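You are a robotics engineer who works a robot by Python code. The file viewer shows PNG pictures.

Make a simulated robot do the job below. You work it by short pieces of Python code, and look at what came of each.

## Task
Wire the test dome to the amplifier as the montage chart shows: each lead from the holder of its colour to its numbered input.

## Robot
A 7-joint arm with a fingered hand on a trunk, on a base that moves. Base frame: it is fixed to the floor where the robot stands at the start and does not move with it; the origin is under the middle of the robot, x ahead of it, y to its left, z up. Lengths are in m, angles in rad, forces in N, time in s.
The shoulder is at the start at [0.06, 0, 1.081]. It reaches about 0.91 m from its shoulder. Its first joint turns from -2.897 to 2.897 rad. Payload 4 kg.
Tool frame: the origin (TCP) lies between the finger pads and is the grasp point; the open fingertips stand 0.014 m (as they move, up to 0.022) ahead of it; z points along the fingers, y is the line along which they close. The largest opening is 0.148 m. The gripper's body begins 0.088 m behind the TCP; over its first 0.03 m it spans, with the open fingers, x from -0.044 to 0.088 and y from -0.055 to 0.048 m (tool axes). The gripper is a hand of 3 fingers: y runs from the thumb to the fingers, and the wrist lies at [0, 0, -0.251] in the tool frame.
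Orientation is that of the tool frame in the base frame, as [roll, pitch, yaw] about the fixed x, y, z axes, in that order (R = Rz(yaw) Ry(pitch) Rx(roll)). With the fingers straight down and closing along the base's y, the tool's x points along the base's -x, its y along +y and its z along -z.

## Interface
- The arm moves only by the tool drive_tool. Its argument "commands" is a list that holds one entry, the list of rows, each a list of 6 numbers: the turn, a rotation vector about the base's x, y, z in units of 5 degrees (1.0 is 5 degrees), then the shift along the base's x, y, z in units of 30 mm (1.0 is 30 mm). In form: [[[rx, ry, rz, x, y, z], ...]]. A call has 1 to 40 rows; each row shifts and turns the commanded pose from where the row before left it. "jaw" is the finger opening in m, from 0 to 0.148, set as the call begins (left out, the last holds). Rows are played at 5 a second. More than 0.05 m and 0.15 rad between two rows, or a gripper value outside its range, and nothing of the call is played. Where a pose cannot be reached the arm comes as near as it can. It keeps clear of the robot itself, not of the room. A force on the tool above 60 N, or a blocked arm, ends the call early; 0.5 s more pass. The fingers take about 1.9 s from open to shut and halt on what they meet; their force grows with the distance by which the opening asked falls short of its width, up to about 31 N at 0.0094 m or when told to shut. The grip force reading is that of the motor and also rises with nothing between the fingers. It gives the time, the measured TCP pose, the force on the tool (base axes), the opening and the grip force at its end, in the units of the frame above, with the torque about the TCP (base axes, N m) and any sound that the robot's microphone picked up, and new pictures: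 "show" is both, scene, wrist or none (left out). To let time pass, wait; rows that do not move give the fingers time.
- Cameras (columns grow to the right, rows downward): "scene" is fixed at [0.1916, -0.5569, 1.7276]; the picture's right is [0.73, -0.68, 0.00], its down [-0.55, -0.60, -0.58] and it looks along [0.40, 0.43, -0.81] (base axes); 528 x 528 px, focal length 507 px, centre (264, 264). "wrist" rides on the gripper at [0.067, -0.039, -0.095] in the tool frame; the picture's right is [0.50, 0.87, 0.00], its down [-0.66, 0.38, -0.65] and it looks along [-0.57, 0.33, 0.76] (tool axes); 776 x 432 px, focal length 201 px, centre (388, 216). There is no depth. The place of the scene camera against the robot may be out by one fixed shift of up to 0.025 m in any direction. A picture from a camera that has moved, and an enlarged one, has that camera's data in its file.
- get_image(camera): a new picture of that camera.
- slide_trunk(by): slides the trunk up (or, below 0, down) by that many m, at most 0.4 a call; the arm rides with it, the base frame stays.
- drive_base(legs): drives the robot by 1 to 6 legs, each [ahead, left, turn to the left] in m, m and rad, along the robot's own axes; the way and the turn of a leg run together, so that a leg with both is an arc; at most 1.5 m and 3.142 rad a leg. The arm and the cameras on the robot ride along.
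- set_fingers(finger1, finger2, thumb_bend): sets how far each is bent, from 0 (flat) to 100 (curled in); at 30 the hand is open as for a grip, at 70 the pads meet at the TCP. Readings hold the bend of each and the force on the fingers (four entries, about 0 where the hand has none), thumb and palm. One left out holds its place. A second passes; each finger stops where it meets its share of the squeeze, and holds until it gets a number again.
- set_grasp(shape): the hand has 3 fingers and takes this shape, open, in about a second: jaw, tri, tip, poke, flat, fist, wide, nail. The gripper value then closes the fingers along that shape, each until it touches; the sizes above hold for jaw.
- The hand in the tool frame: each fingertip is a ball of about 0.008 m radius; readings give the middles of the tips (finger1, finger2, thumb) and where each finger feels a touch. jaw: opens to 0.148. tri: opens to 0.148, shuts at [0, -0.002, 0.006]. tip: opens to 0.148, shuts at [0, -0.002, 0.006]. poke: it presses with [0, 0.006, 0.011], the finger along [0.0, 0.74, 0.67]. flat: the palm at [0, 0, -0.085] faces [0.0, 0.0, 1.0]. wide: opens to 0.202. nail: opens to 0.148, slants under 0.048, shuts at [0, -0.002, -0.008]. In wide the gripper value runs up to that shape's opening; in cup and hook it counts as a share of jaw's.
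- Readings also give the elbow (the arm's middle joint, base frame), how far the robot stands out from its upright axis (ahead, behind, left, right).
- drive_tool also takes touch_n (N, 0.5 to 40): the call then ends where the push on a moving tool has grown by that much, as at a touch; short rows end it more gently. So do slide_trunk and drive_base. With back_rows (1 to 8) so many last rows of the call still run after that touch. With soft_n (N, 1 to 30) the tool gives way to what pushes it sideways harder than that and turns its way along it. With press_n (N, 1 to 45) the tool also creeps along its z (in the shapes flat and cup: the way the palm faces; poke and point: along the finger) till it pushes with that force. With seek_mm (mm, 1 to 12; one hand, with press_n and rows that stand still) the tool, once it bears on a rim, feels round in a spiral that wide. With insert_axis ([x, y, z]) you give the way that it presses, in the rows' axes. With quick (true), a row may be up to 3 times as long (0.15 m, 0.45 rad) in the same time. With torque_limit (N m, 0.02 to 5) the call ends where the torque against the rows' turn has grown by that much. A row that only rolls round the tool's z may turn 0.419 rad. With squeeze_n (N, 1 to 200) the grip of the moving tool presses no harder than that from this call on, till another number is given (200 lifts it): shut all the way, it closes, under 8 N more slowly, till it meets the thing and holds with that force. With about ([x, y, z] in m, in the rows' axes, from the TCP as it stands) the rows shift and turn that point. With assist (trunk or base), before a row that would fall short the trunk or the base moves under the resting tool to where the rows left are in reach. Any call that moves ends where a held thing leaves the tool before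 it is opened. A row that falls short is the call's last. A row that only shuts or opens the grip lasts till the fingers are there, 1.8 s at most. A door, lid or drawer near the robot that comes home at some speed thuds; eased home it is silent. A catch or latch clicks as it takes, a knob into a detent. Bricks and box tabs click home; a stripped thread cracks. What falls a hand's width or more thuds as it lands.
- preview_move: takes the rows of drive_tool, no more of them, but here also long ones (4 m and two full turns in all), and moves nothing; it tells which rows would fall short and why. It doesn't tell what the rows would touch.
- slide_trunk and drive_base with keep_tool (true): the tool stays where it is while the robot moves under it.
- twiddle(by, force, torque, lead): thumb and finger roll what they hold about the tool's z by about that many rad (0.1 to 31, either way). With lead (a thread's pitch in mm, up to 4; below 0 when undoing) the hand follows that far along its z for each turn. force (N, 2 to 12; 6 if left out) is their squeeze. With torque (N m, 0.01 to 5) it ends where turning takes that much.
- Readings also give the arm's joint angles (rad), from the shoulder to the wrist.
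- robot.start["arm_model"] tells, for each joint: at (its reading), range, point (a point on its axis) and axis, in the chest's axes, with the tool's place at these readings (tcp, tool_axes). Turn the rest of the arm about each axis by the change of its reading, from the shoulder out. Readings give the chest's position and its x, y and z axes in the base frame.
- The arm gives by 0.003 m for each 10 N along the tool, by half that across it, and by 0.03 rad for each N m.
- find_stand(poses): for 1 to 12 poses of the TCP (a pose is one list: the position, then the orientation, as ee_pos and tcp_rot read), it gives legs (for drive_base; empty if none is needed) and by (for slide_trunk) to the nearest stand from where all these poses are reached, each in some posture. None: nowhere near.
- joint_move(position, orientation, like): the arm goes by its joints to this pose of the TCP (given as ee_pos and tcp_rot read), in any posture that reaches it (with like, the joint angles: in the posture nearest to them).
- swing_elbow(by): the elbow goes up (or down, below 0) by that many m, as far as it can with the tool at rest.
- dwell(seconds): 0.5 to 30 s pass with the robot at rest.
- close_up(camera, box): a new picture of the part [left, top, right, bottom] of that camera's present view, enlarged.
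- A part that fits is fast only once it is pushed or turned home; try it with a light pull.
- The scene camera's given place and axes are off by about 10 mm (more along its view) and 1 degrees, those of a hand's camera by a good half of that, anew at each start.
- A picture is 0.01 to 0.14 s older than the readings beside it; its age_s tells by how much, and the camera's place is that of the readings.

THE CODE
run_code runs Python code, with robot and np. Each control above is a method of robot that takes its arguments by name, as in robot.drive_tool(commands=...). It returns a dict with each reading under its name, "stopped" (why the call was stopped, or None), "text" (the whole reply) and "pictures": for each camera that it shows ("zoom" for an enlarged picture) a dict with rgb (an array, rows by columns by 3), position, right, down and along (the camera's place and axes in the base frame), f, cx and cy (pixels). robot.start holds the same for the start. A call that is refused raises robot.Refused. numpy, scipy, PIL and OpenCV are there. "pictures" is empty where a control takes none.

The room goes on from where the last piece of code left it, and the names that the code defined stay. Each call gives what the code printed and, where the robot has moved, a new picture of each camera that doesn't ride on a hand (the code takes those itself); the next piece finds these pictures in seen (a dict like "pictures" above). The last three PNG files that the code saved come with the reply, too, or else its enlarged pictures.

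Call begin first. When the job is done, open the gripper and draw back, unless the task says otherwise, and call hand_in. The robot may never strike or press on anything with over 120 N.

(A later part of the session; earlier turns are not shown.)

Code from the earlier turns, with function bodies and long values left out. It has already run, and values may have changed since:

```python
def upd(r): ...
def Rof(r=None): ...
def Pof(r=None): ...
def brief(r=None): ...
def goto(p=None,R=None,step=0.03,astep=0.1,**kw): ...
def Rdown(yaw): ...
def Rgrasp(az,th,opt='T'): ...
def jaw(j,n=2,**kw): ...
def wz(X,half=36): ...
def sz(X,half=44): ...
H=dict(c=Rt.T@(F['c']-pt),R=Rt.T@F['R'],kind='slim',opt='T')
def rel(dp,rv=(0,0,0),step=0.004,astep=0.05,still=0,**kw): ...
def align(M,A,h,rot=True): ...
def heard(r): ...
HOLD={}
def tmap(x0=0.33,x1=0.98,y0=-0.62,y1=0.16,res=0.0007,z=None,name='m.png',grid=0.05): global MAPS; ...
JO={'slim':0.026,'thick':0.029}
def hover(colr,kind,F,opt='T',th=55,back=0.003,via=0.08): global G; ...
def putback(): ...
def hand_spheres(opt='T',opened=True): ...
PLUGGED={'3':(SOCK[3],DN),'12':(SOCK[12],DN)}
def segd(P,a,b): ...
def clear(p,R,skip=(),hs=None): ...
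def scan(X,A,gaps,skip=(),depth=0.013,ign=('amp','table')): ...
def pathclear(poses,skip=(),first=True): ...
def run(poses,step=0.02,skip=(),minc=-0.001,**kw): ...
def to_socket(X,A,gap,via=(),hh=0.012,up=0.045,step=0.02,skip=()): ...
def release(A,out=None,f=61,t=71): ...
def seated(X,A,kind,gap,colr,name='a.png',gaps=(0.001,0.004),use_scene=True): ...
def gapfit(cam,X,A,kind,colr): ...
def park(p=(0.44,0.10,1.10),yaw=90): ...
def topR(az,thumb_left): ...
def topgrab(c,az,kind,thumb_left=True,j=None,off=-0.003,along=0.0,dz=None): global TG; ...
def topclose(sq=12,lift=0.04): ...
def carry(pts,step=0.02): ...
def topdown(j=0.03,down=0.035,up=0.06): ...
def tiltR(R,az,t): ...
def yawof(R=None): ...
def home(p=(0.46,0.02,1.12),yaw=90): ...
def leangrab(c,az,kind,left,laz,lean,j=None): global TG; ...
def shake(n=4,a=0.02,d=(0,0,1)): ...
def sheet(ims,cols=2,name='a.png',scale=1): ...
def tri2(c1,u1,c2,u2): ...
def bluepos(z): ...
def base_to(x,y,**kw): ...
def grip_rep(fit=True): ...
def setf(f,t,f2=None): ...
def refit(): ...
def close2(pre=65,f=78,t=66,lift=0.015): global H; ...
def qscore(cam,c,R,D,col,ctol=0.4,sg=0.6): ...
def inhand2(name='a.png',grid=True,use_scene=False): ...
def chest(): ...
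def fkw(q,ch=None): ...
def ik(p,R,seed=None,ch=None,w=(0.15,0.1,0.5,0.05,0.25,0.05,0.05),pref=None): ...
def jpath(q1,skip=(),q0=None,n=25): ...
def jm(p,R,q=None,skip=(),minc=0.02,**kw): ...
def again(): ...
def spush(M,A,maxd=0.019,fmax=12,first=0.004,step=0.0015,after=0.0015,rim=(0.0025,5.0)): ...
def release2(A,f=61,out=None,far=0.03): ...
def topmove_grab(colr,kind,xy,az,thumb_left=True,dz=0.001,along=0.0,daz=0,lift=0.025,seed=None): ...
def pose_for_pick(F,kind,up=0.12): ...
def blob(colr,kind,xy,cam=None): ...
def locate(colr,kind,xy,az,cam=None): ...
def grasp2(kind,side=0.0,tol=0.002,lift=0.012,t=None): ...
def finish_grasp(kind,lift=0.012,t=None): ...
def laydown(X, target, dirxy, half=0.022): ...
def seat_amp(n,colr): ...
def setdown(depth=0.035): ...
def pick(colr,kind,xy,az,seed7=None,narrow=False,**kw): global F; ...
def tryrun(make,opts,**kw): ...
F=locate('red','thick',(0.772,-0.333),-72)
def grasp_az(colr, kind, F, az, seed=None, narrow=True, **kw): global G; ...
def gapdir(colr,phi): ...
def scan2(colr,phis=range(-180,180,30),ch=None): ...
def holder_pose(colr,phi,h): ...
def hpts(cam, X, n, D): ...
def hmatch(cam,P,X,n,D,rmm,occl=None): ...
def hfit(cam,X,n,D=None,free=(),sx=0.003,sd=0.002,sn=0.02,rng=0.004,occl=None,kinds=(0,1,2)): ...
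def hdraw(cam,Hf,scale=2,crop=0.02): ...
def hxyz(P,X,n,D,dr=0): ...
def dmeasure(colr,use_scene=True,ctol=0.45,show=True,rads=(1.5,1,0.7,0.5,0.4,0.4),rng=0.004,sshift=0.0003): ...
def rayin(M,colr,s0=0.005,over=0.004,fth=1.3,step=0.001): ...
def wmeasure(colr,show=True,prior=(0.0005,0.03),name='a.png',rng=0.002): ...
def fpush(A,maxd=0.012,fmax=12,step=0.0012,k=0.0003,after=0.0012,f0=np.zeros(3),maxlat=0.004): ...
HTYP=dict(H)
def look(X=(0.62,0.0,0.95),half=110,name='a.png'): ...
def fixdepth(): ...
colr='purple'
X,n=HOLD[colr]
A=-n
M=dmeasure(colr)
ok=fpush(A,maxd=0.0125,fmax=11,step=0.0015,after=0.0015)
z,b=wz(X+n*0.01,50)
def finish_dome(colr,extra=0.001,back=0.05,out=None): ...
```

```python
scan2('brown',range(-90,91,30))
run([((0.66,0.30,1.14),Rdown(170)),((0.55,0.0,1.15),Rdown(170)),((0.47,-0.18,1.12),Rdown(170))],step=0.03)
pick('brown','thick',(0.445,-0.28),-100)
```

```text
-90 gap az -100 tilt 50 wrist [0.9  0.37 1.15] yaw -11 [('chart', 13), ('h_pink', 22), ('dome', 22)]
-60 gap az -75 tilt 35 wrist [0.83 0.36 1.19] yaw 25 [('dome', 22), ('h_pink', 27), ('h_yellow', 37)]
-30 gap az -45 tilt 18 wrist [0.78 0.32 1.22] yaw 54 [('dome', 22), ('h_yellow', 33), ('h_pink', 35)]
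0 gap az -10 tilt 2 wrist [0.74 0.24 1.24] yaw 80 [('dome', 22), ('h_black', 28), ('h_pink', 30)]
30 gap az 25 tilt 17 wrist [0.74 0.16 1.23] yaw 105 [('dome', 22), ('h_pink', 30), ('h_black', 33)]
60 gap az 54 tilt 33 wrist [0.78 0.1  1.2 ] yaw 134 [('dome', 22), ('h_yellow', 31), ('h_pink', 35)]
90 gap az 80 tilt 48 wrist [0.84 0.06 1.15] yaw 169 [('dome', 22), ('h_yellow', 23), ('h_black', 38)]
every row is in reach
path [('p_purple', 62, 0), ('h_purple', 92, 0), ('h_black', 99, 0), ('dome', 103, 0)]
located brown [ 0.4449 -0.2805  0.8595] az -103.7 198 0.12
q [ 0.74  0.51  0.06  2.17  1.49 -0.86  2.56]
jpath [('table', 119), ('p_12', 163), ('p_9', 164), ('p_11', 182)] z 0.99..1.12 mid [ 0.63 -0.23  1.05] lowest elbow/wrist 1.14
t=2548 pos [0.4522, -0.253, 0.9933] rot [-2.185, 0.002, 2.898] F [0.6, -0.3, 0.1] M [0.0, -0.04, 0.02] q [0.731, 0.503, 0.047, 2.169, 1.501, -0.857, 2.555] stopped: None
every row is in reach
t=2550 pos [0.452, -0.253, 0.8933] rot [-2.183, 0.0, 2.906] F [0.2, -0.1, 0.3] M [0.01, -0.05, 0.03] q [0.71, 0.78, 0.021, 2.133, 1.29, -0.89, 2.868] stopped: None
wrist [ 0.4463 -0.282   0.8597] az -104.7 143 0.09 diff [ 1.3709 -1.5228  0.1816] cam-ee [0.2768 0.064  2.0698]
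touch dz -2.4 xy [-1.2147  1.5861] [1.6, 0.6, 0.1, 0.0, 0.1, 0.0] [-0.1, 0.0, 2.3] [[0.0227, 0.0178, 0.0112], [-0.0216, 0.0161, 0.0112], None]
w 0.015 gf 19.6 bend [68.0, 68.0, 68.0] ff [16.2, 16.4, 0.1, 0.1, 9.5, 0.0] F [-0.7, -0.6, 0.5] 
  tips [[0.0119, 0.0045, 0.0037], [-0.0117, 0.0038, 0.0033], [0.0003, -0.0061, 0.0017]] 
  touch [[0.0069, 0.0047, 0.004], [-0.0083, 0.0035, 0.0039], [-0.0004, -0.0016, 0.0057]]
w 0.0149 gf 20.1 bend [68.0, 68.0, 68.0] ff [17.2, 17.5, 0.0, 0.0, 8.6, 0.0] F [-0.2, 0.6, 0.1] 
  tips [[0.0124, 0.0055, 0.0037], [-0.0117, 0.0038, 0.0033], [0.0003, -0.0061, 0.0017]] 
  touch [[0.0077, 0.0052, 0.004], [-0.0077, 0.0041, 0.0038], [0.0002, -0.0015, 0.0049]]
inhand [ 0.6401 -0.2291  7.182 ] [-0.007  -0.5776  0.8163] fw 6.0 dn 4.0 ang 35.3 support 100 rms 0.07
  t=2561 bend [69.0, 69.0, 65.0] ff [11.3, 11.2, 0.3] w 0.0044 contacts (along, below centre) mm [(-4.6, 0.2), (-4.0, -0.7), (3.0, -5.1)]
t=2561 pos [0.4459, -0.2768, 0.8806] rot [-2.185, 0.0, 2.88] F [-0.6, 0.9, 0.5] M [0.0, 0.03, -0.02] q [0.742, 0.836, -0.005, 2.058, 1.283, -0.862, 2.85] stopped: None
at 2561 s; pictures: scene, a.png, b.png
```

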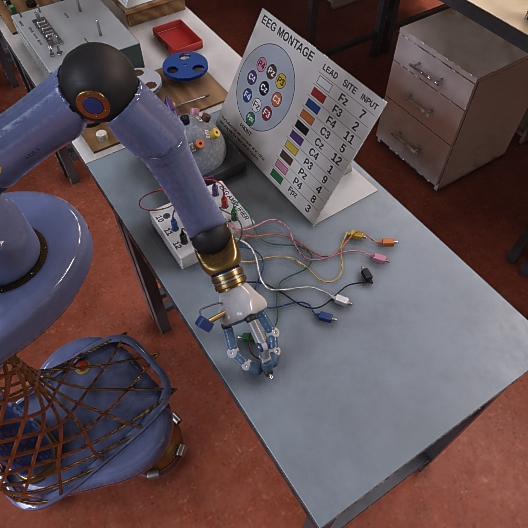

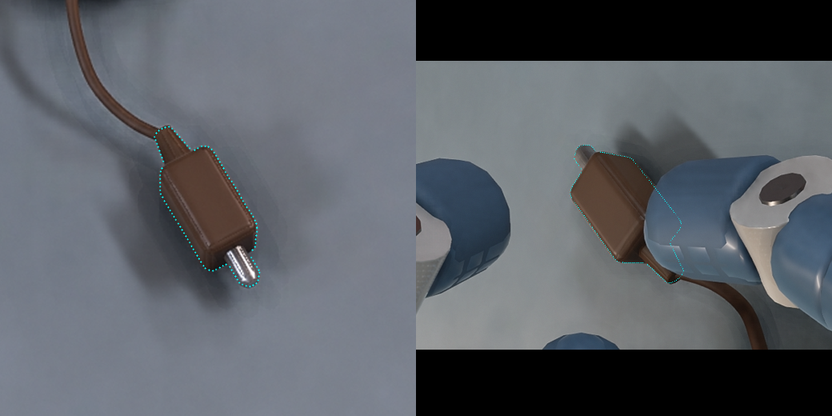

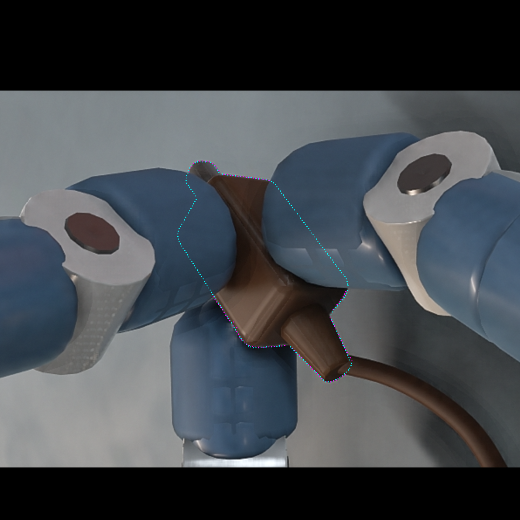

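```python
setdown();brief()
def ikn(p,R,q7s=(-2,-0.5,1,2.5)):
    ch=chest();d=ch[1].T@(np.array(p)-R[:,2]*0.25-ch[0])-[0.06,0,0];q1=-np.arctan2(d[1],d[0]);out=[]
    for q5 in (-1.4,0,1.4):
        for q7 in q7s:
            q,e1,e2=ik(p,R,seed=[q1,0.5,0,1.9,q5,0.9,q7])
            if e1<0.001 and e2<0.01 and q[5]>0 and not any(np.abs(q-o).max()<0.1 for o in out): out.append(q)
    return out
def pick(colr,kind,xy,az,narrow=False,which=None,**kw):
    global F
    F=locate(colr,kind,xy,az)
    pg,Rg,p1,q1=pose_for_pick(F,kind,up=0.10);qs=ikn(p1,Rg);print(np.round(qs,2))
    q=min(qs,key=lambda q:abs(q[6])+abs(q[2])) if which is None else qs[which]
    jaw(JO[kind],1);jm(p1,Rg,q=q)
    hover(colr,kind,F)
    if narrow: jaw({'slim':0.019,'thick':0.023}[kind],4)
    grasp2(kind,**kw);brief()
goto(Pof()+[0.02,0.02,0.06])
pick('brown','thick',(0.445,-0.28),-104)
```

```text
down [0.4454, -0.2771, 0.8643] True
t=2568 pos [0.4441, -0.2758, 0.9791] rot [-2.185, -0.001, 2.881] F [-0.5, -0.5, 0.2] M [0.02, -0.04, -0.06] q [0.735, 0.559, -0.012, 2.119, 1.475, -0.817, 2.564] stopped: None
located brown [ 0.4446 -0.2814  0.8595] az -105.3 196 0.12
[[ 0.62  0.52 -0.08  2.15 -1.58  0.82 -0.59]]
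q [ 0.62  0.52 -0.08  2.15 -1.58  0.82 -0.59]
jpath [('table', 42), ('p_9', 43), ('p_12', 47), ('p_3', 62)] z 0.91..1.04 mid [ 0.62 -0.14  0.95] lowest elbow/wrist 1.14
t=2574 pos [0.4531, -0.2529, 0.9934] rot [-2.179, -0.006, 2.871] F [0.5, -0.5, 0.7] M [0.01, -0.02, 0.0] q [0.586, 0.517, -0.113, 2.142, -1.562, 0.808, -0.613] stopped: None
every row is in reach
t=2576 pos [0.4515, -0.2543, 0.8929] rot [-2.183, -0.005, 2.868] F [-0.7, -0.4, 0.0] M [0.01, 0.01, 0.01] q [0.574, 0.799, -0.126, 2.098, -1.752, 0.801, -0.283] stopped: None
wrist [ 0.4451 -0.2825  0.8596] az -105.8 139 0.08 diff [ 0.5217 -1.0724  0.0533] cam-ee [ 1.7406 -0.6758 -0.0029]
touch dz -0.1 xy [-0.9461  2.0962] [1.9, 1.4, 0.0, 0.1, 0.0, 0.0] [0.9, 1.2, 3.0] [[0.0225, 0.0183, 0.0109], [-0.0223, 0.0178, 0.0106], None]
w 0.0135 gf 20.6 bend [68.0, 69.0, 68.0] ff [17.1, 17.1, 0.0, 0.0, 9.6, 0.0] F [0.0, -0.7, -1.0] 
  tips [[0.0131, 0.0043, 0.0052], [-0.0122, 0.0028, 0.0055], [0.0, -0.0074, 0.0012]] 
  touch [[0.008, 0.0049, 0.0047], [-0.0068, 0.0042, 0.005], [0.0003, -0.0034, 0.0054]]
w 0.0135 gf 19.7 bend [68.0, 68.0, 68.0] ff [17.7, 17.8, 0.1, 0.0, 9.4, 0.0] F [-0.4, -0.3, -0.4] 
  tips [[0.0131, 0.0043, 0.0052], [-0.0117, 0.0037, 0.0049], [0.0, -0.0074, 0.0012]] 
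  touch [[0.0082, 0.0045, 0.0048], [-0.0068, 0.0032, 0.0054], [0.0, -0.0029, 0.0058]]
inhand [ 1.3734 -0.3295  6.9677] [-0.017  -0.5808  0.8139] fw 5.8 dn 3.8 ang 35.5 support 105 rms 0.07
  t=2586 bend [68.0, 69.0, 65.0] ff [11.4, 11.3, 0.7] w 0.0052 contacts (along, below centre) mm [(-3.8, 0.4), (-4.1, 0.1), (3.8, -5.0)]
t=2586 pos [0.4445, -0.2788, 0.8795] rot [-2.182, 0.003, 2.867] F [0.4, 0.3, 0.8] M [-0.02, -0.02, 0.03] q [0.63, 0.85, -0.136, 2.051, -1.827, 0.782, -0.251] stopped: None
at 2587 s; pictures: scene, a.png, b.png
```

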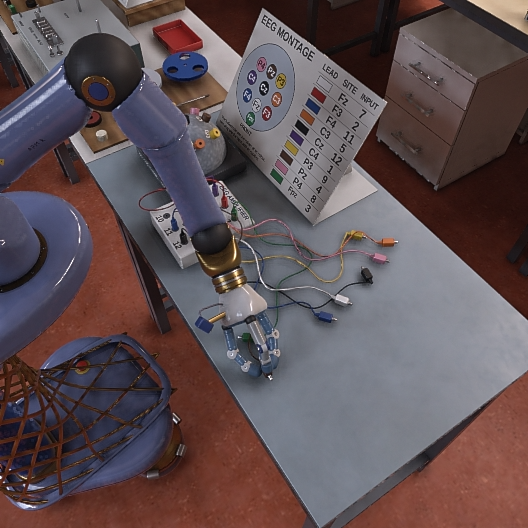

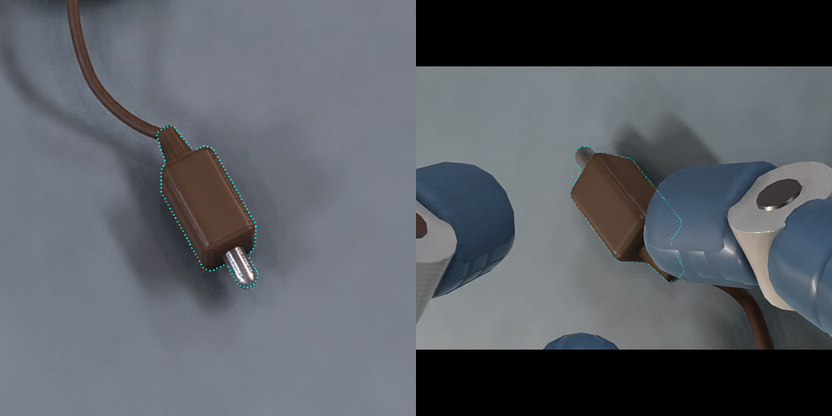

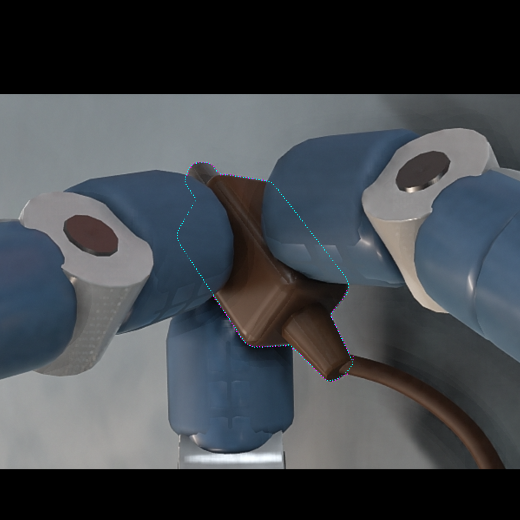

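```python
run([((0.49,-0.21,0.99),Rgrasp(-106,45)),((0.57,-0.11,1.12),Rgrasp(-115,22))],step=0.015);brief();grip_rep(False)
inhand2(name='b.png',grid=False,use_scene=True);H['c']=(H['c']+fixdepth())/2
look()
```

```text
every row is in reach
path [('table', 18, 0), ('p_12', 93, 0), ('p_9', 94, 0), ('amp', 112, 0)]
t=2592 pos [0.57, -0.1101, 1.1195] rot [-2.76, 0.004, 2.701] F [0.1, 0.2, -0.1] M [-0.01, 0.01, 0.0] q [0.665, 0.312, 0.218, 1.655, -0.482, 1.218, -1.391] stopped: None
  t=2592 bend [68.0, 69.0, 65.0] ff [11.3, 11.2, 0.5] w 0.0051 contacts (along, below centre) mm [(-3.6, 0.9), (-3.4, 0.0), (4.5, -5.3)]
inhand [ 2.1225 -0.6701  5.8113] [-0.0331 -0.5464  0.8369] fw 5.2 dn 2.6 ang 33.2 support 162 rms 0.11
  t=2592 bend [68.0, 69.0, 65.0] ff [11.3, 11.2, 0.5] w 0.0051 contacts (along, below centre) mm [(-2.9, 1.9), (-2.5, 1.2), (5.1, -4.5)]
depth fix 1.6 (xm 1.3) -> [ 1.3    -0.1841  7.0894]
at 2592 s; pictures: scene, b.png, a.png
```

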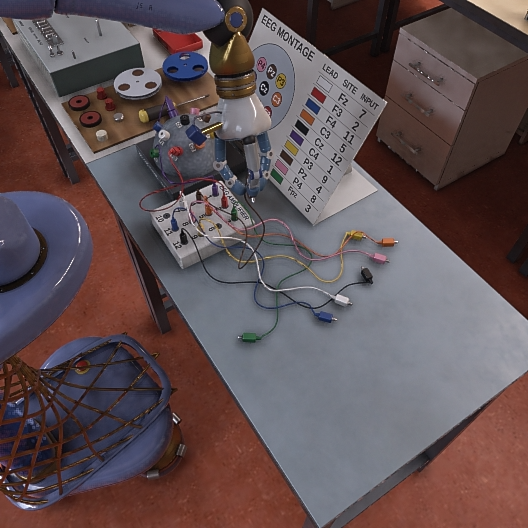

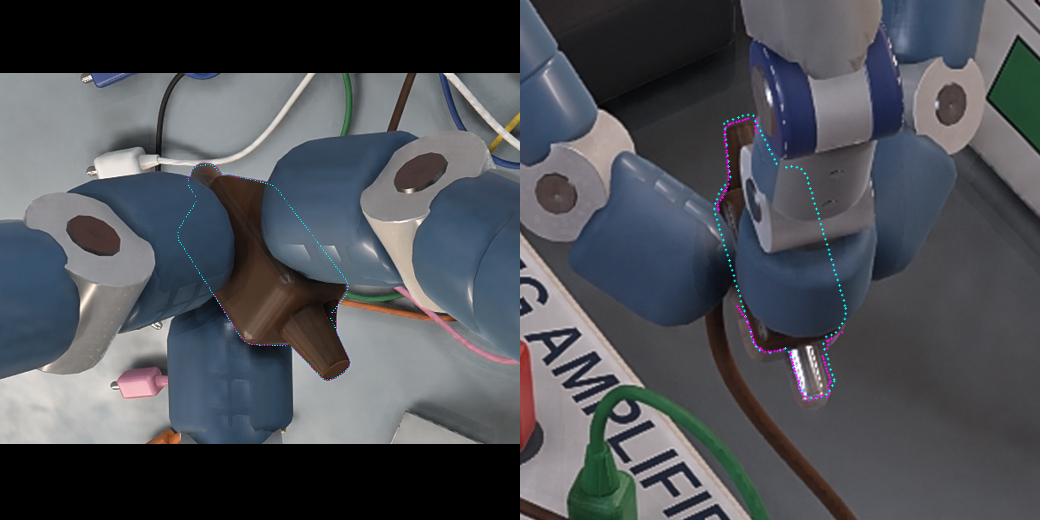

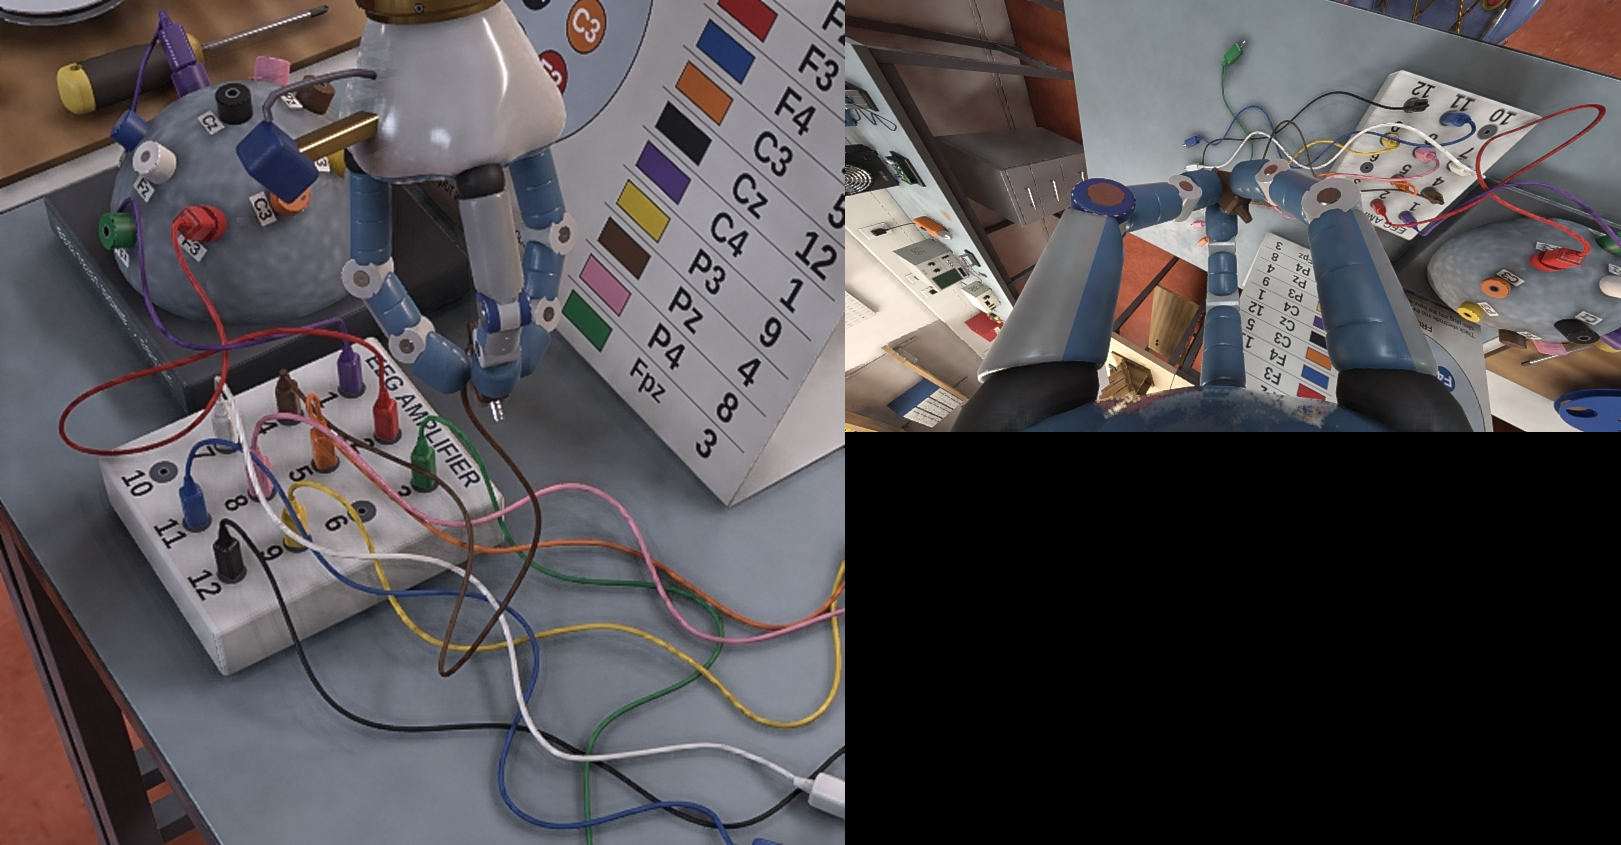

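```python
colr='brown';X,n=HOLD[colr];A=-n;PHI=0
p1,Ri=holder_pose(colr,PHI,0.045)
run([((0.59,0.02,1.22),Rgrasp(-140,8)),((0.64,0.18,1.24),Rgrasp(-170,0)),((0.71,0.24,1.20),Ri)],step=0.012);brief();grip_rep(False)
look((0.64,0.12,1.0))
```

```text
every row is in reach
path [('h_black', 199, 2), ('p_9', 200, 0), ('p_3', 202, 0), ('p_12', 209, 0)]
t=2602 pos [0.7106, 0.2417, 1.2007] rot [-3.115, -0.042, 1.396] F [-0.2, 0.4, -0.8] M [0.03, -0.02, -0.01] q [0.133, 0.482, 0.358, 1.112, -0.115, 1.583, 0.375] stopped: None
  t=2602 bend [68.0, 69.0, 65.0] ff [11.3, 11.3, 0.6] w 0.0051 contacts (along, below centre) mm [(-3.4, 0.7), (-3.1, 1.6), (4.3, -5.1)]
at 2602 s; pictures: scene, a.png
```

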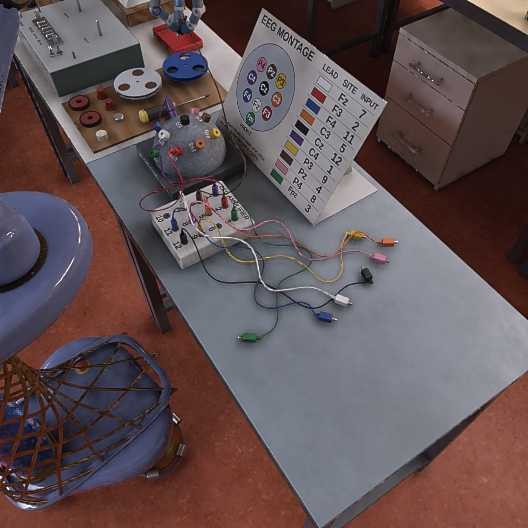

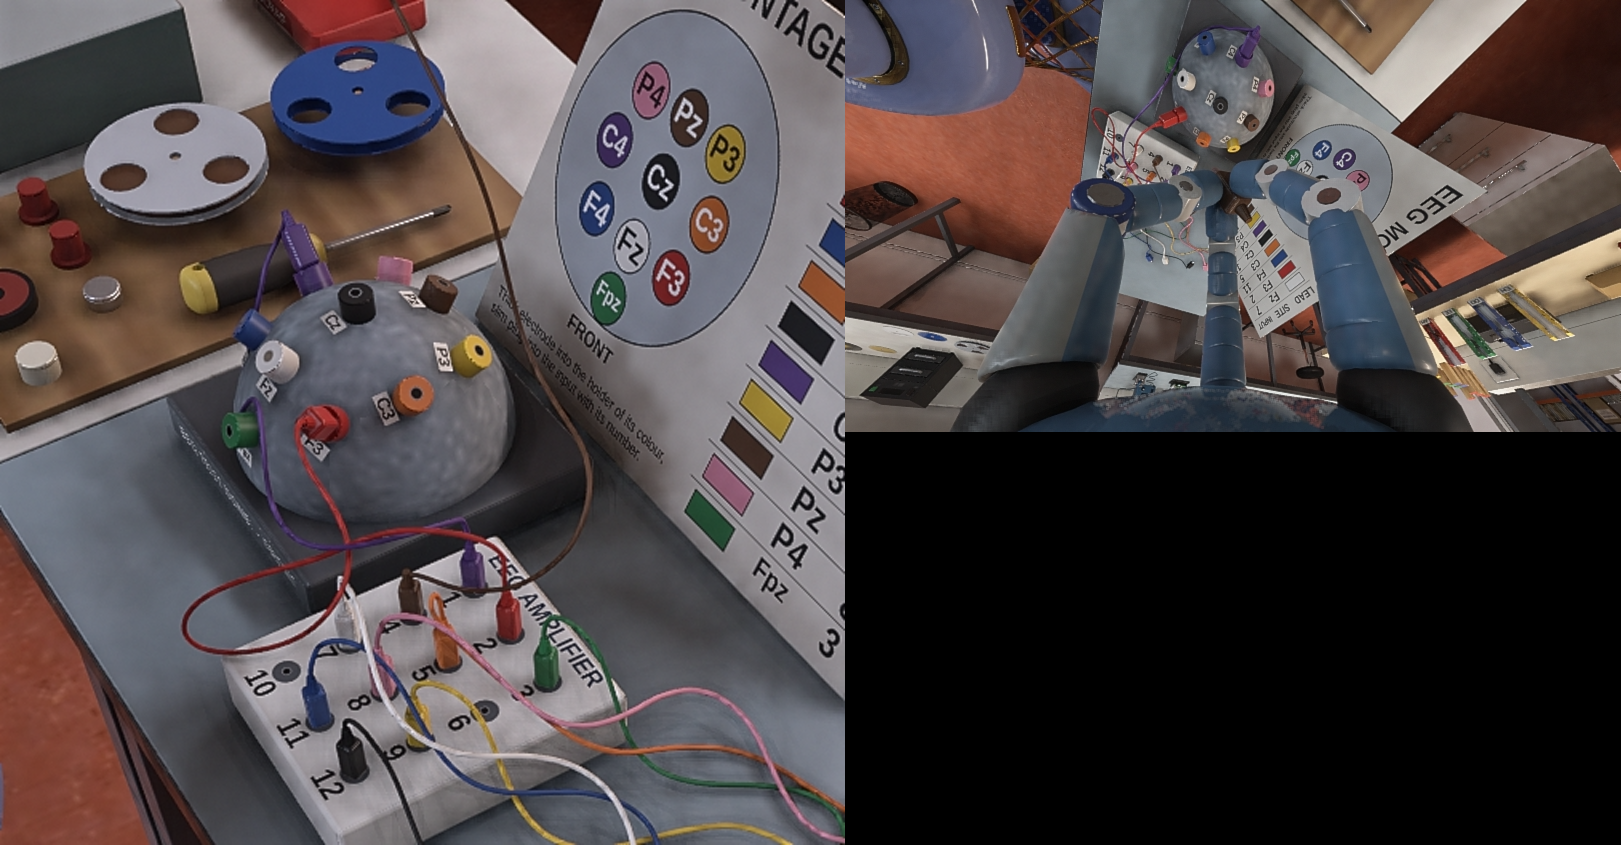

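```python
p2,_=holder_pose(colr,PHI,0.014)
run([((0.775,0.235,1.11),Ri),(p1,Ri),(p2,Ri)],step=0.008,skip=(colr,));brief();grip_rep(False)
M=dmeasure(colr,rads=(2.5,1.5,1,0.7,0.5,0.4),rng=0.005)
```

```text
every row is in reach
path [('dome', 43, 2), ('h_yellow', 48, 2), ('h_pink', 50, 2), ('h_black', 52, 2)]
t=2609 pos [0.7665, 0.2324, 1.0036] rot [-3.114, -0.039, 1.388] F [-0.2, -0.4, 0.0] M [-0.02, 0.01, 0.02] q [0.115, 0.759, 0.293, 1.257, -0.168, 1.168, 0.368] stopped: None
  t=2609 bend [68.0, 69.0, 65.0] ff [11.3, 11.3, 0.4] w 0.0052 contacts (along, below centre) mm [(-3.5, 0.2), (-2.9, 0.9), (4.1, -5.7)]
holder shift [-0.1 -0.6  0.3] sup 92 
 h 12.9 lat [ 2.4636 -1.4173 -1.8515] tilt 2.1 inhand [0.1221 0.8142 9.2594] [-0.0007 -0.5509  0.8346] n [107, 109] rms 0.12
at 2609 s; pictures: scene, a.png
```

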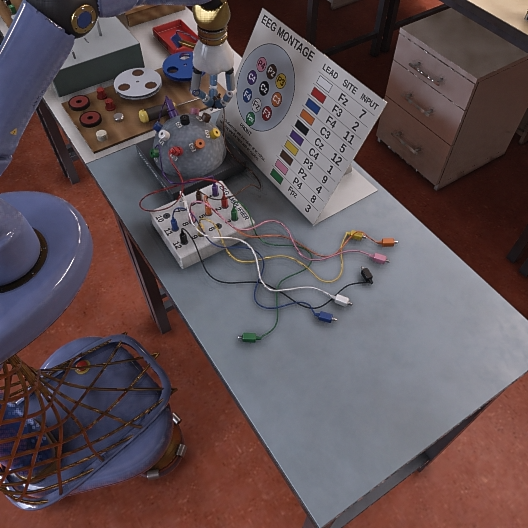

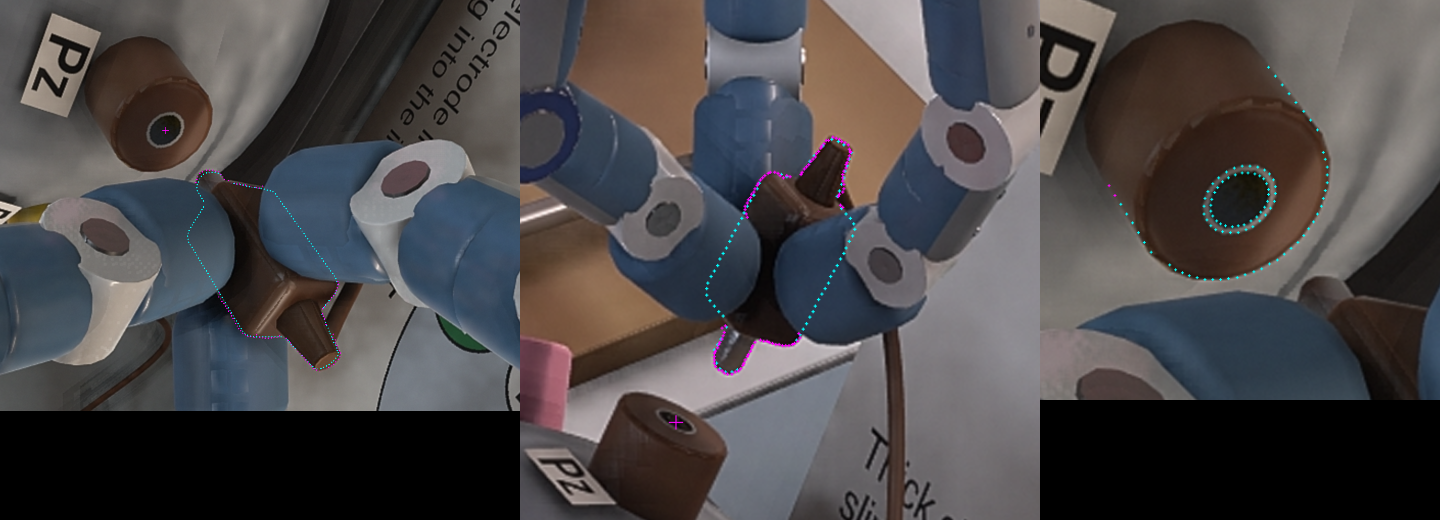

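```python
def dinsert(colr,M,**kw):
    X,n=HOLD[colr];A=-n
    H.update(c=M['c'],R=M['R']);align(M,A,0.004);M=dmeasure(colr,**kw);H.update(c=M['c'],R=M['R'])
    if np.linalg.norm(M['lat'])>0.0025 or M['F']['rms']>0.16 or abs(M['h']-0.004)>0.002: raise Exception('check')
    align(M,A,-0.001,rot=False)
    ok=fpush(A,maxd=0.0135,fmax=11,step=0.0015,after=0.0015);print(ok);grip_rep(False)
    z,b=wz(X+n*0.01,50);sheet([z,sz(X+n*0.01,30)],2,'b.png');return ok
ok=dinsert(colr,M)
```

```text
holder shift [ 1.5 -0.2  0.2] sup 58 
 h 3.4 lat [-0.0029  0.0571  0.0089] tilt 0.5 inhand [0.1173 0.9279 9.0214] [-0.0011 -0.5542  0.8324] n [105, 110] rms 0.12
d 1.0 fa 2.3 fl [-0.3  0.1  0.2] [11.7, 11.9, 0.3] [] 
d 2.6 fa 2.9 fl [ 0.3  0.1 -0.2] [12.1, 12.0, 0.4] [] 
d 3.6 fa 4.2 fl [-0.   0.2  0.1] [12.5, 12.2, 0.4] [] 
d 3.8 fa 5.3 fl [-0.6 -0.4  0.4] [12.5, 12.8, 0.5] [] 
d 4.2 fa 7.2 fl [-0.5  0.5  0.4] [12.9, 12.9, 0.6] [] 
d 5.7 fa 6.2 fl [-0.4  0.1  0.3] [13.0, 13.2, 0.7] [] 
d 8.1 fa 5.6 fl [-0.9 -0.3  0.6] [12.9, 13.4, 0.7] ['heard: snap'] 
after d 8.8 fa 7.3 []
True
  t=2621 bend [68.0, 69.0, 65.0] ff [13.0, 13.8, 0.5] w 0.0051 contacts (along, below centre) mm [(-5.0, -1.8), (-4.8, -1.4), (1.5, -6.4)]
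at 2621 s; pictures: scene, a.png, b.png
```

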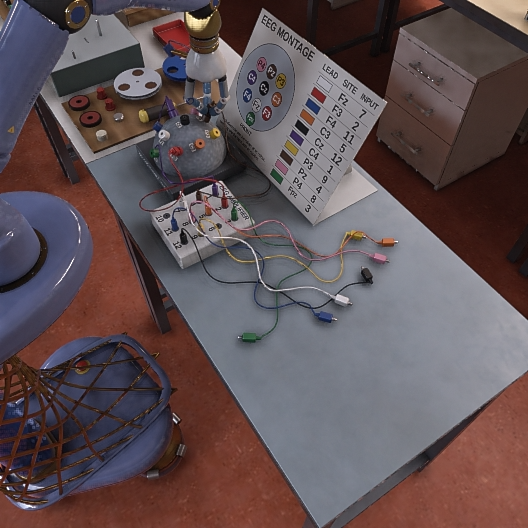

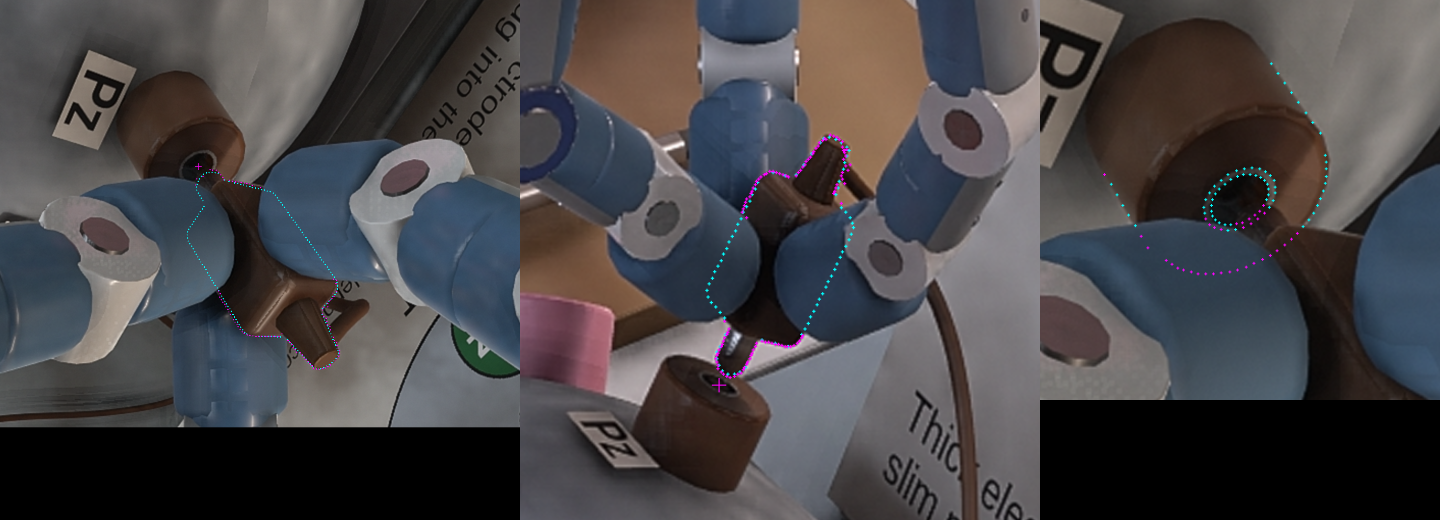

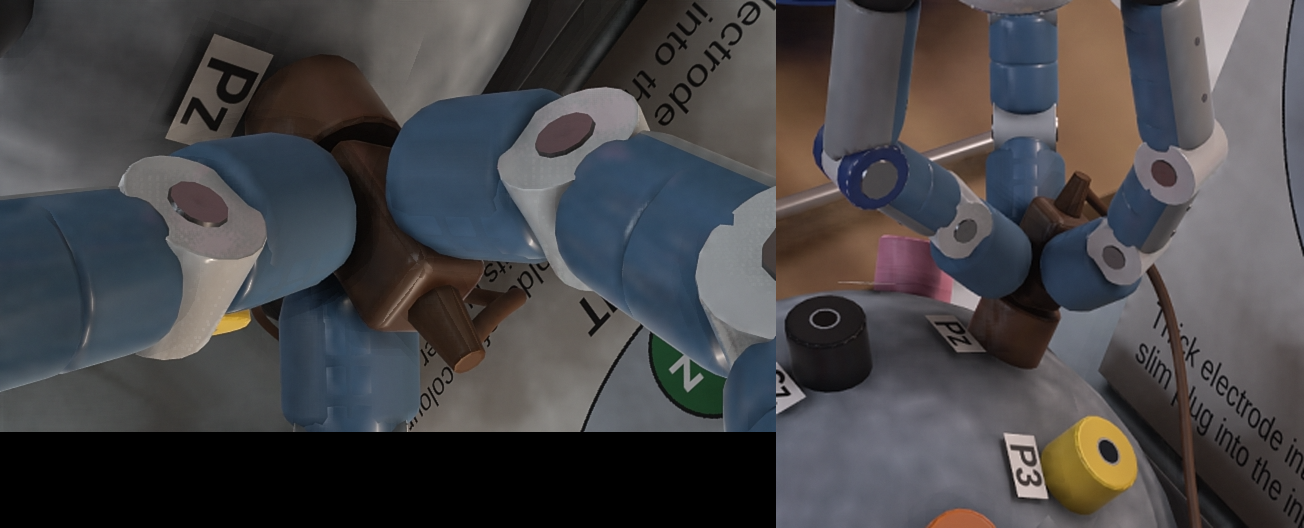

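```python
finish_dome('brown',extra=0.0015)
```

```text
press 9.3 []
unloaded 8.9 -> [2.6, -1.38, 3.17] []
[0.0, 0.0, 0.0, 0.0, 1.7, 0.0] [-2.2, -0.3, -0.2] [] [0.0005, -0.0101, 0.0012]
[-0.5, -0.3, 0.0] None []
[0.2, 0.0, 0.5] None []
every row is in reach
path [('h_black', 59, 0), ('dome', 59, 0), ('h_pink', 61, 0), ('h_yellow', 63, 0)]
brown gap 0.2 score 0.66
brown gap 2.0 score 0.63
at 2631 s; pictures: scene, a.png
```

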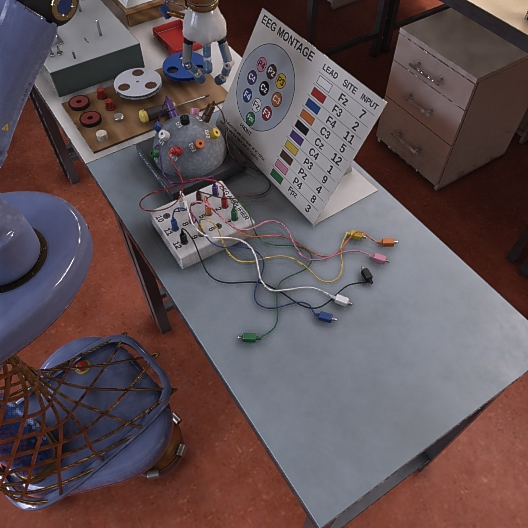

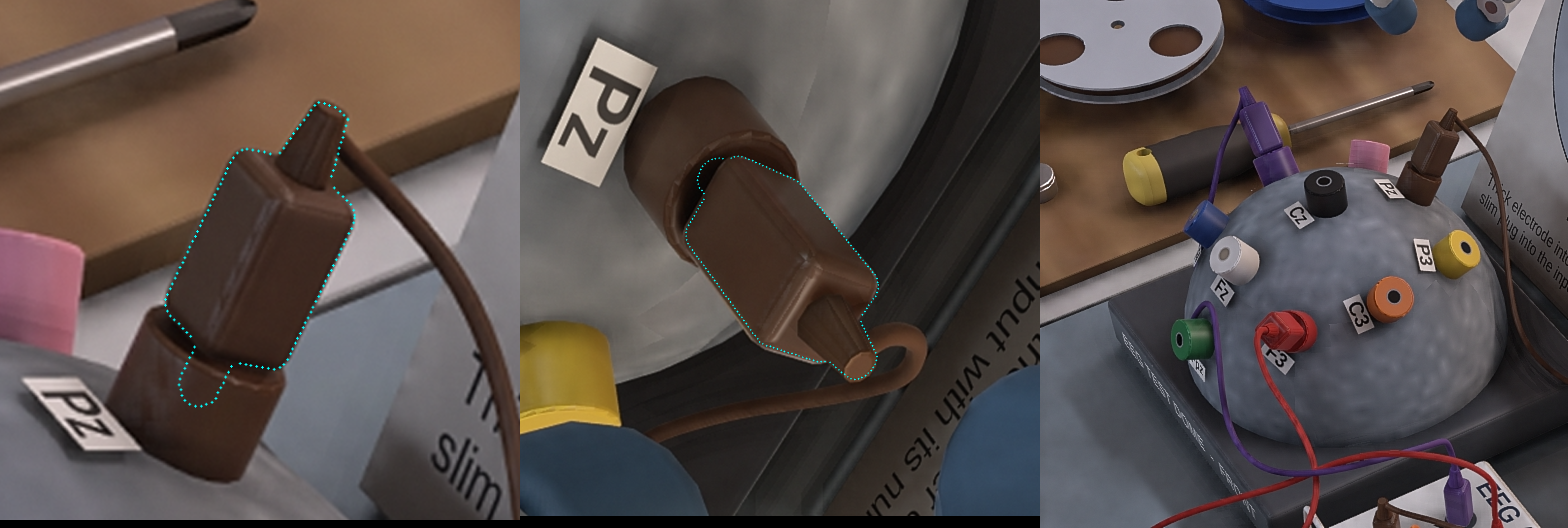

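```python
scan2('white',range(-90,91,30))
run([((0.70,0.20,1.15),Rof()),((0.62,0.0,1.15),Rdown(140)),((0.62,-0.15,1.13),Rdown(175))],step=0.03);brief()
tmap(0.40,0.92,-0.38,0.18,0.0006)
```

```text
-90 gap az 80 tilt 47 wrist [0.48 0.14 1.15] yaw 170 [('p_red', 5), ('dome', 21), ('h_red', 26)]
-60 gap az 105 tilt 33 wrist [0.54 0.15 1.19] yaw -154 [('dome', 21), ('p_red', 24), ('h_green', 30)]
-30 gap az 135 tilt 17 wrist [0.59 0.19 1.22] yaw -125 [('dome', 21), ('h_blue', 34), ('h_green', 34)]
0 gap az 170 tilt 2 wrist [0.61 0.26 1.24] yaw -100 [('dome', 21), ('p_red', 29), ('h_black', 32)]
30 gap az -154 tilt 17 wrist [0.61 0.33 1.22] yaw -75 [('dome', 21), ('p_red', 31), ('h_red', 33)]
60 gap az -125 tilt 33 wrist [0.58 0.39 1.19] yaw -45 [('dome', 21), ('h_green', 30), ('h_blue', 33)]
90 gap az -100 tilt 48 wrist [0.52 0.42 1.15] yaw -10 [('dome', 21), ('h_blue', 27), ('h_green', 31)]
every row is in reach
path [('p_brown', 62, 0), ('h_brown', 94, 0), ('h_black', 95, 0), ('dome', 106, 0)]
t=2637 pos [0.6188, -0.1501, 1.1308] rot [-3.136, 0.002, 3.049] F [-0.1, -0.1, -0.2] M [-0.01, -0.01, 0.0] q [0.949, 0.55, 0.417, 1.234, -0.22, 1.395, -2.014] stopped: None
at 2637 s; pictures: scene, m.png
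```

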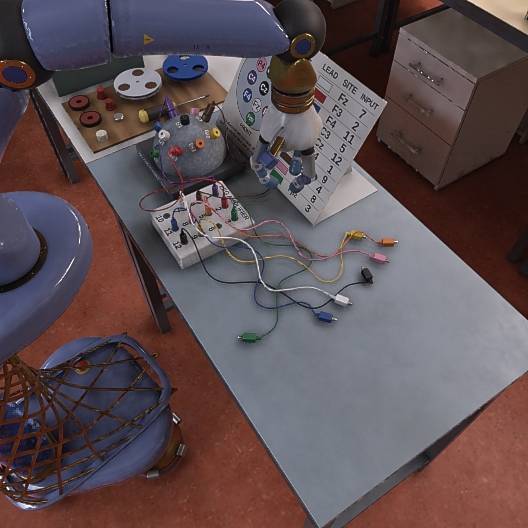

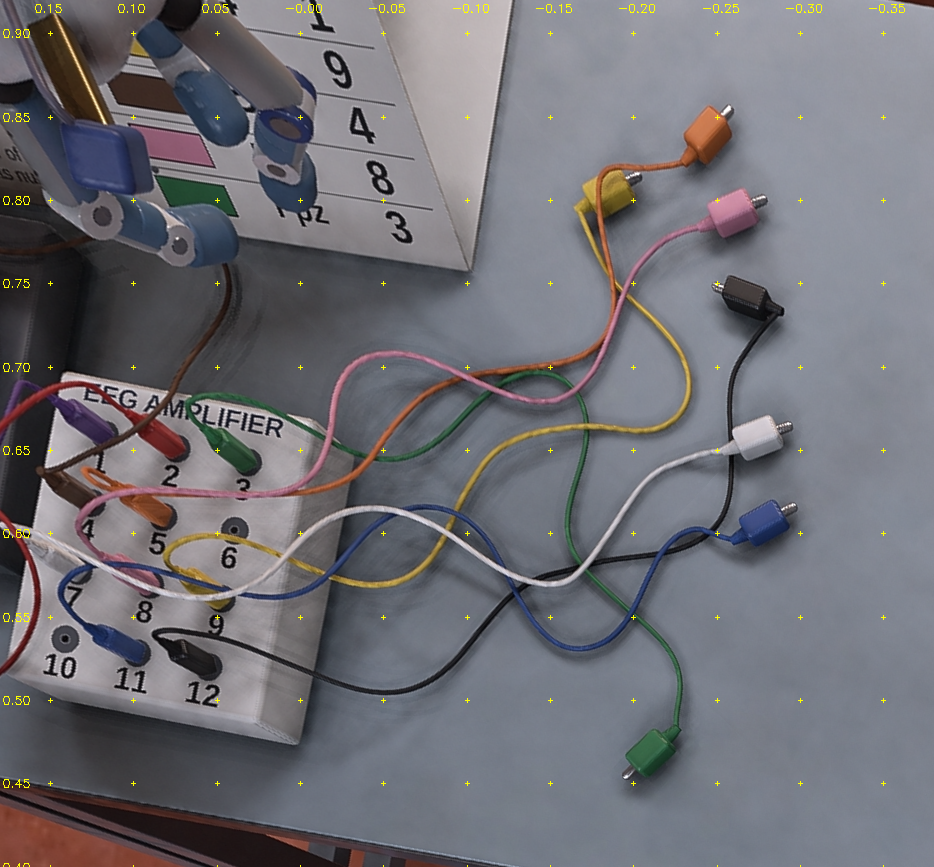

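```python
pick('white','thick',(0.657,-0.273),-75,narrow=True,tol=0.004)
```

```text
located white [ 0.6567 -0.2749  0.8596] az -69.3 223 0.13
[[ 0.59  0.62  0.    1.94 -2.02  0.57 -0.66]
 [-0.25  1.06 -1.17  1.94  2.27  0.23  1.92]]
q [ 0.59  0.62  0.    1.94 -2.02  0.57 -0.66]
jpath [('table', 120), ('p_3', 157), ('p_9', 163), ('chart', 165)] z 0.99..1.13 mid [ 0.59 -0.28  1.07] lowest elbow/wrist 1.14
t=2640 pos [0.6465, -0.2479, 0.9925] rot [-2.18, -0.002, -2.784] F [0.3, 0.4, -1.1] M [0.02, -0.03, 0.02] q [0.588, 0.62, 0.0, 1.937, -2.014, 0.574, -0.654] stopped: None
every row is in reach
t=2642 pos [0.646, -0.2513, 0.8939] rot [-2.18, -0.003, -2.776] F [0.4, -1.0, 0.1] M [0.01, 0.02, -0.02] q [0.627, 0.862, 0.037, 1.897, -2.267, 0.698, -0.384] stopped: None
wrist [ 0.6574 -0.2767  0.8594] az -69.7 119 0.10 diff [ 0.7136 -1.772  -0.1484] cam-ee [-0.4441 -1.1614  0.6137]
touch dz -3.1 xy [-0.4473  4.453 ] [0.4, 0.0, 0.1, 0.1, 0.0, 0.0] [-0.3, 0.4, 1.3] [[0.0188, 0.0156, 0.0105], None, None]
w 0.0106 gf 19.1 bend [68.0, 68.0, 68.0] ff [16.6, 16.4, 0.0, 0.1, 12.0, 0.1] F [-0.1, -0.7, -0.6] 
  tips [[0.0108, 0.0036, 0.0058], [-0.0125, 0.0044, 0.0052], [-0.0002, -0.0072, 0.0028]] 
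  touch [[0.0063, 0.0044, 0.0048], [-0.0078, 0.0032, 0.0051], [0.0001, -0.0018, 0.006]]
w 0.0106 gf 18.9 bend [68.0, 68.0, 68.0] ff [16.3, 16.3, 0.0, 0.0, 11.7, 0.0] F [0.7, -0.2, -0.3] 
  tips [[0.0122, 0.0036, 0.0049], [-0.0125, 0.0044, 0.0052], [-0.0002, -0.0072, 0.0028]] 
  touch [[0.0069, 0.0037, 0.0051], [-0.0077, 0.0035, 0.0049], [-0.0004, -0.0024, 0.0045]]
inhand [-0.3097  0.5115 10.9557] [-0.0369 -0.4678  0.8831] fw 9.4 dn 5.6 ang 28.0 support 66 rms 0.11
  t=2654 bend [68.0, 68.0, 67.0] ff [10.8, 10.9, 4.6] w 0.0025 contacts (along, below centre) mm [(-6.6, -1.6), (-6.3, -1.6), (-0.9, -7.9)]
t=2654 pos [0.6568, -0.2709, 0.881] rot [-2.181, -0.003, -2.795] F [-0.7, -0.4, 0.8] M [-0.01, 0.0, 0.01] q [0.627, 0.929, 0.016, 1.792, -2.231, 0.661, -0.419] stopped: None
at 2654 s; pictures: scene, a.png, b.png
```

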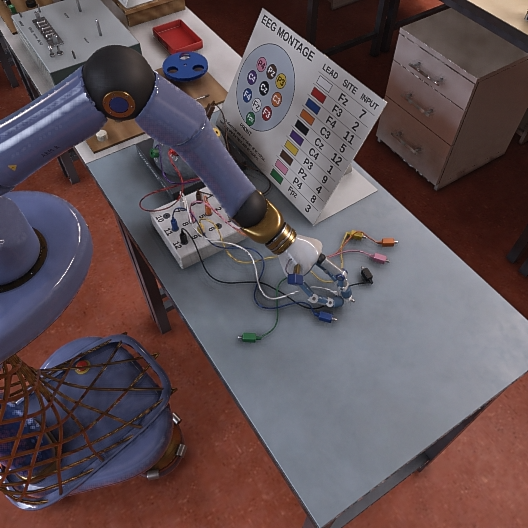

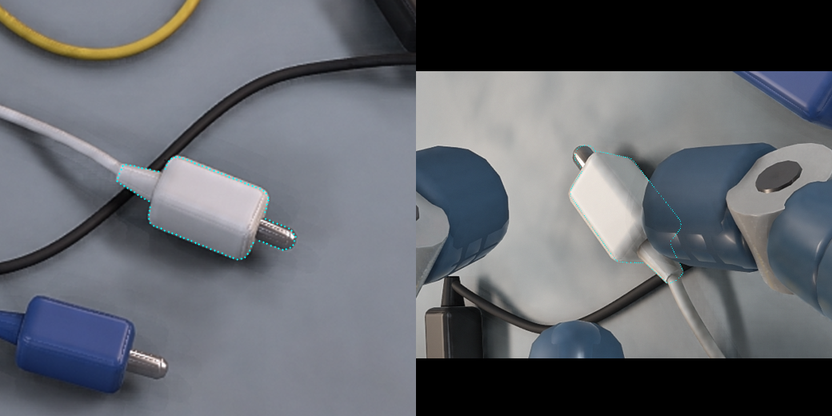

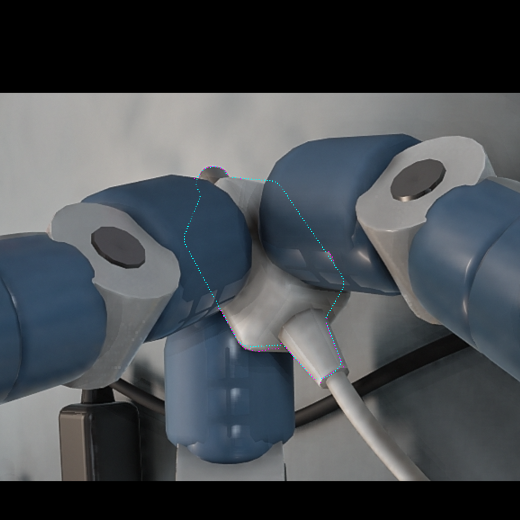

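```python
r=upd(robot.set_fingers(thumb_bend=65));grip_rep(False)
run([((0.64,-0.23,0.96),Rgrasp(-70,45))],step=0.012);brief()
H['c']=np.array([0,0.0005,0.009]);H['R']=HTYP['R'].copy()
inhand2(name='b.png',grid=True,use_scene=True);fixdepth()
```

```text
t=2655 bend [69.0, 69.0, 62.0] ff [10.6, 10.6, 0.1] w 0.0085 contacts (along, below centre) mm [(-5.9, -3.3), (-5.0, -3.0), None]
every row is in reach
path [('table', 16, 0), ('p_3', 81, 0), ('p_9', 92, 0), ('amp', 103, 0)]
t=2657 pos [0.6395, -0.2313, 0.9596] rot [-2.358, 0.007, -2.786] F [-0.2, 0.0, -0.4] M [0.0, -0.04, 0.0] q [0.562, 0.63, -0.052, 1.909, -1.735, 0.403, -0.897] stopped: None
inhand [ 0.8218 -2.671   7.4715] [-0.0162 -0.5977  0.8015] fw 7.6 dn 2.3 ang 36.7 support 143 rms 0.11
  t=2657 bend [69.0, 69.0, 62.0] ff [10.5, 10.5, 0.0] w 0.008 contacts (along, below centre) mm [(-3.5, 1.2), (-3.5, 1.0), None]
depth fix 1.5 (xm 0.0) -> [ 0.05   -2.2473  8.6666]
at 2657 s; pictures: scene, b.png
```

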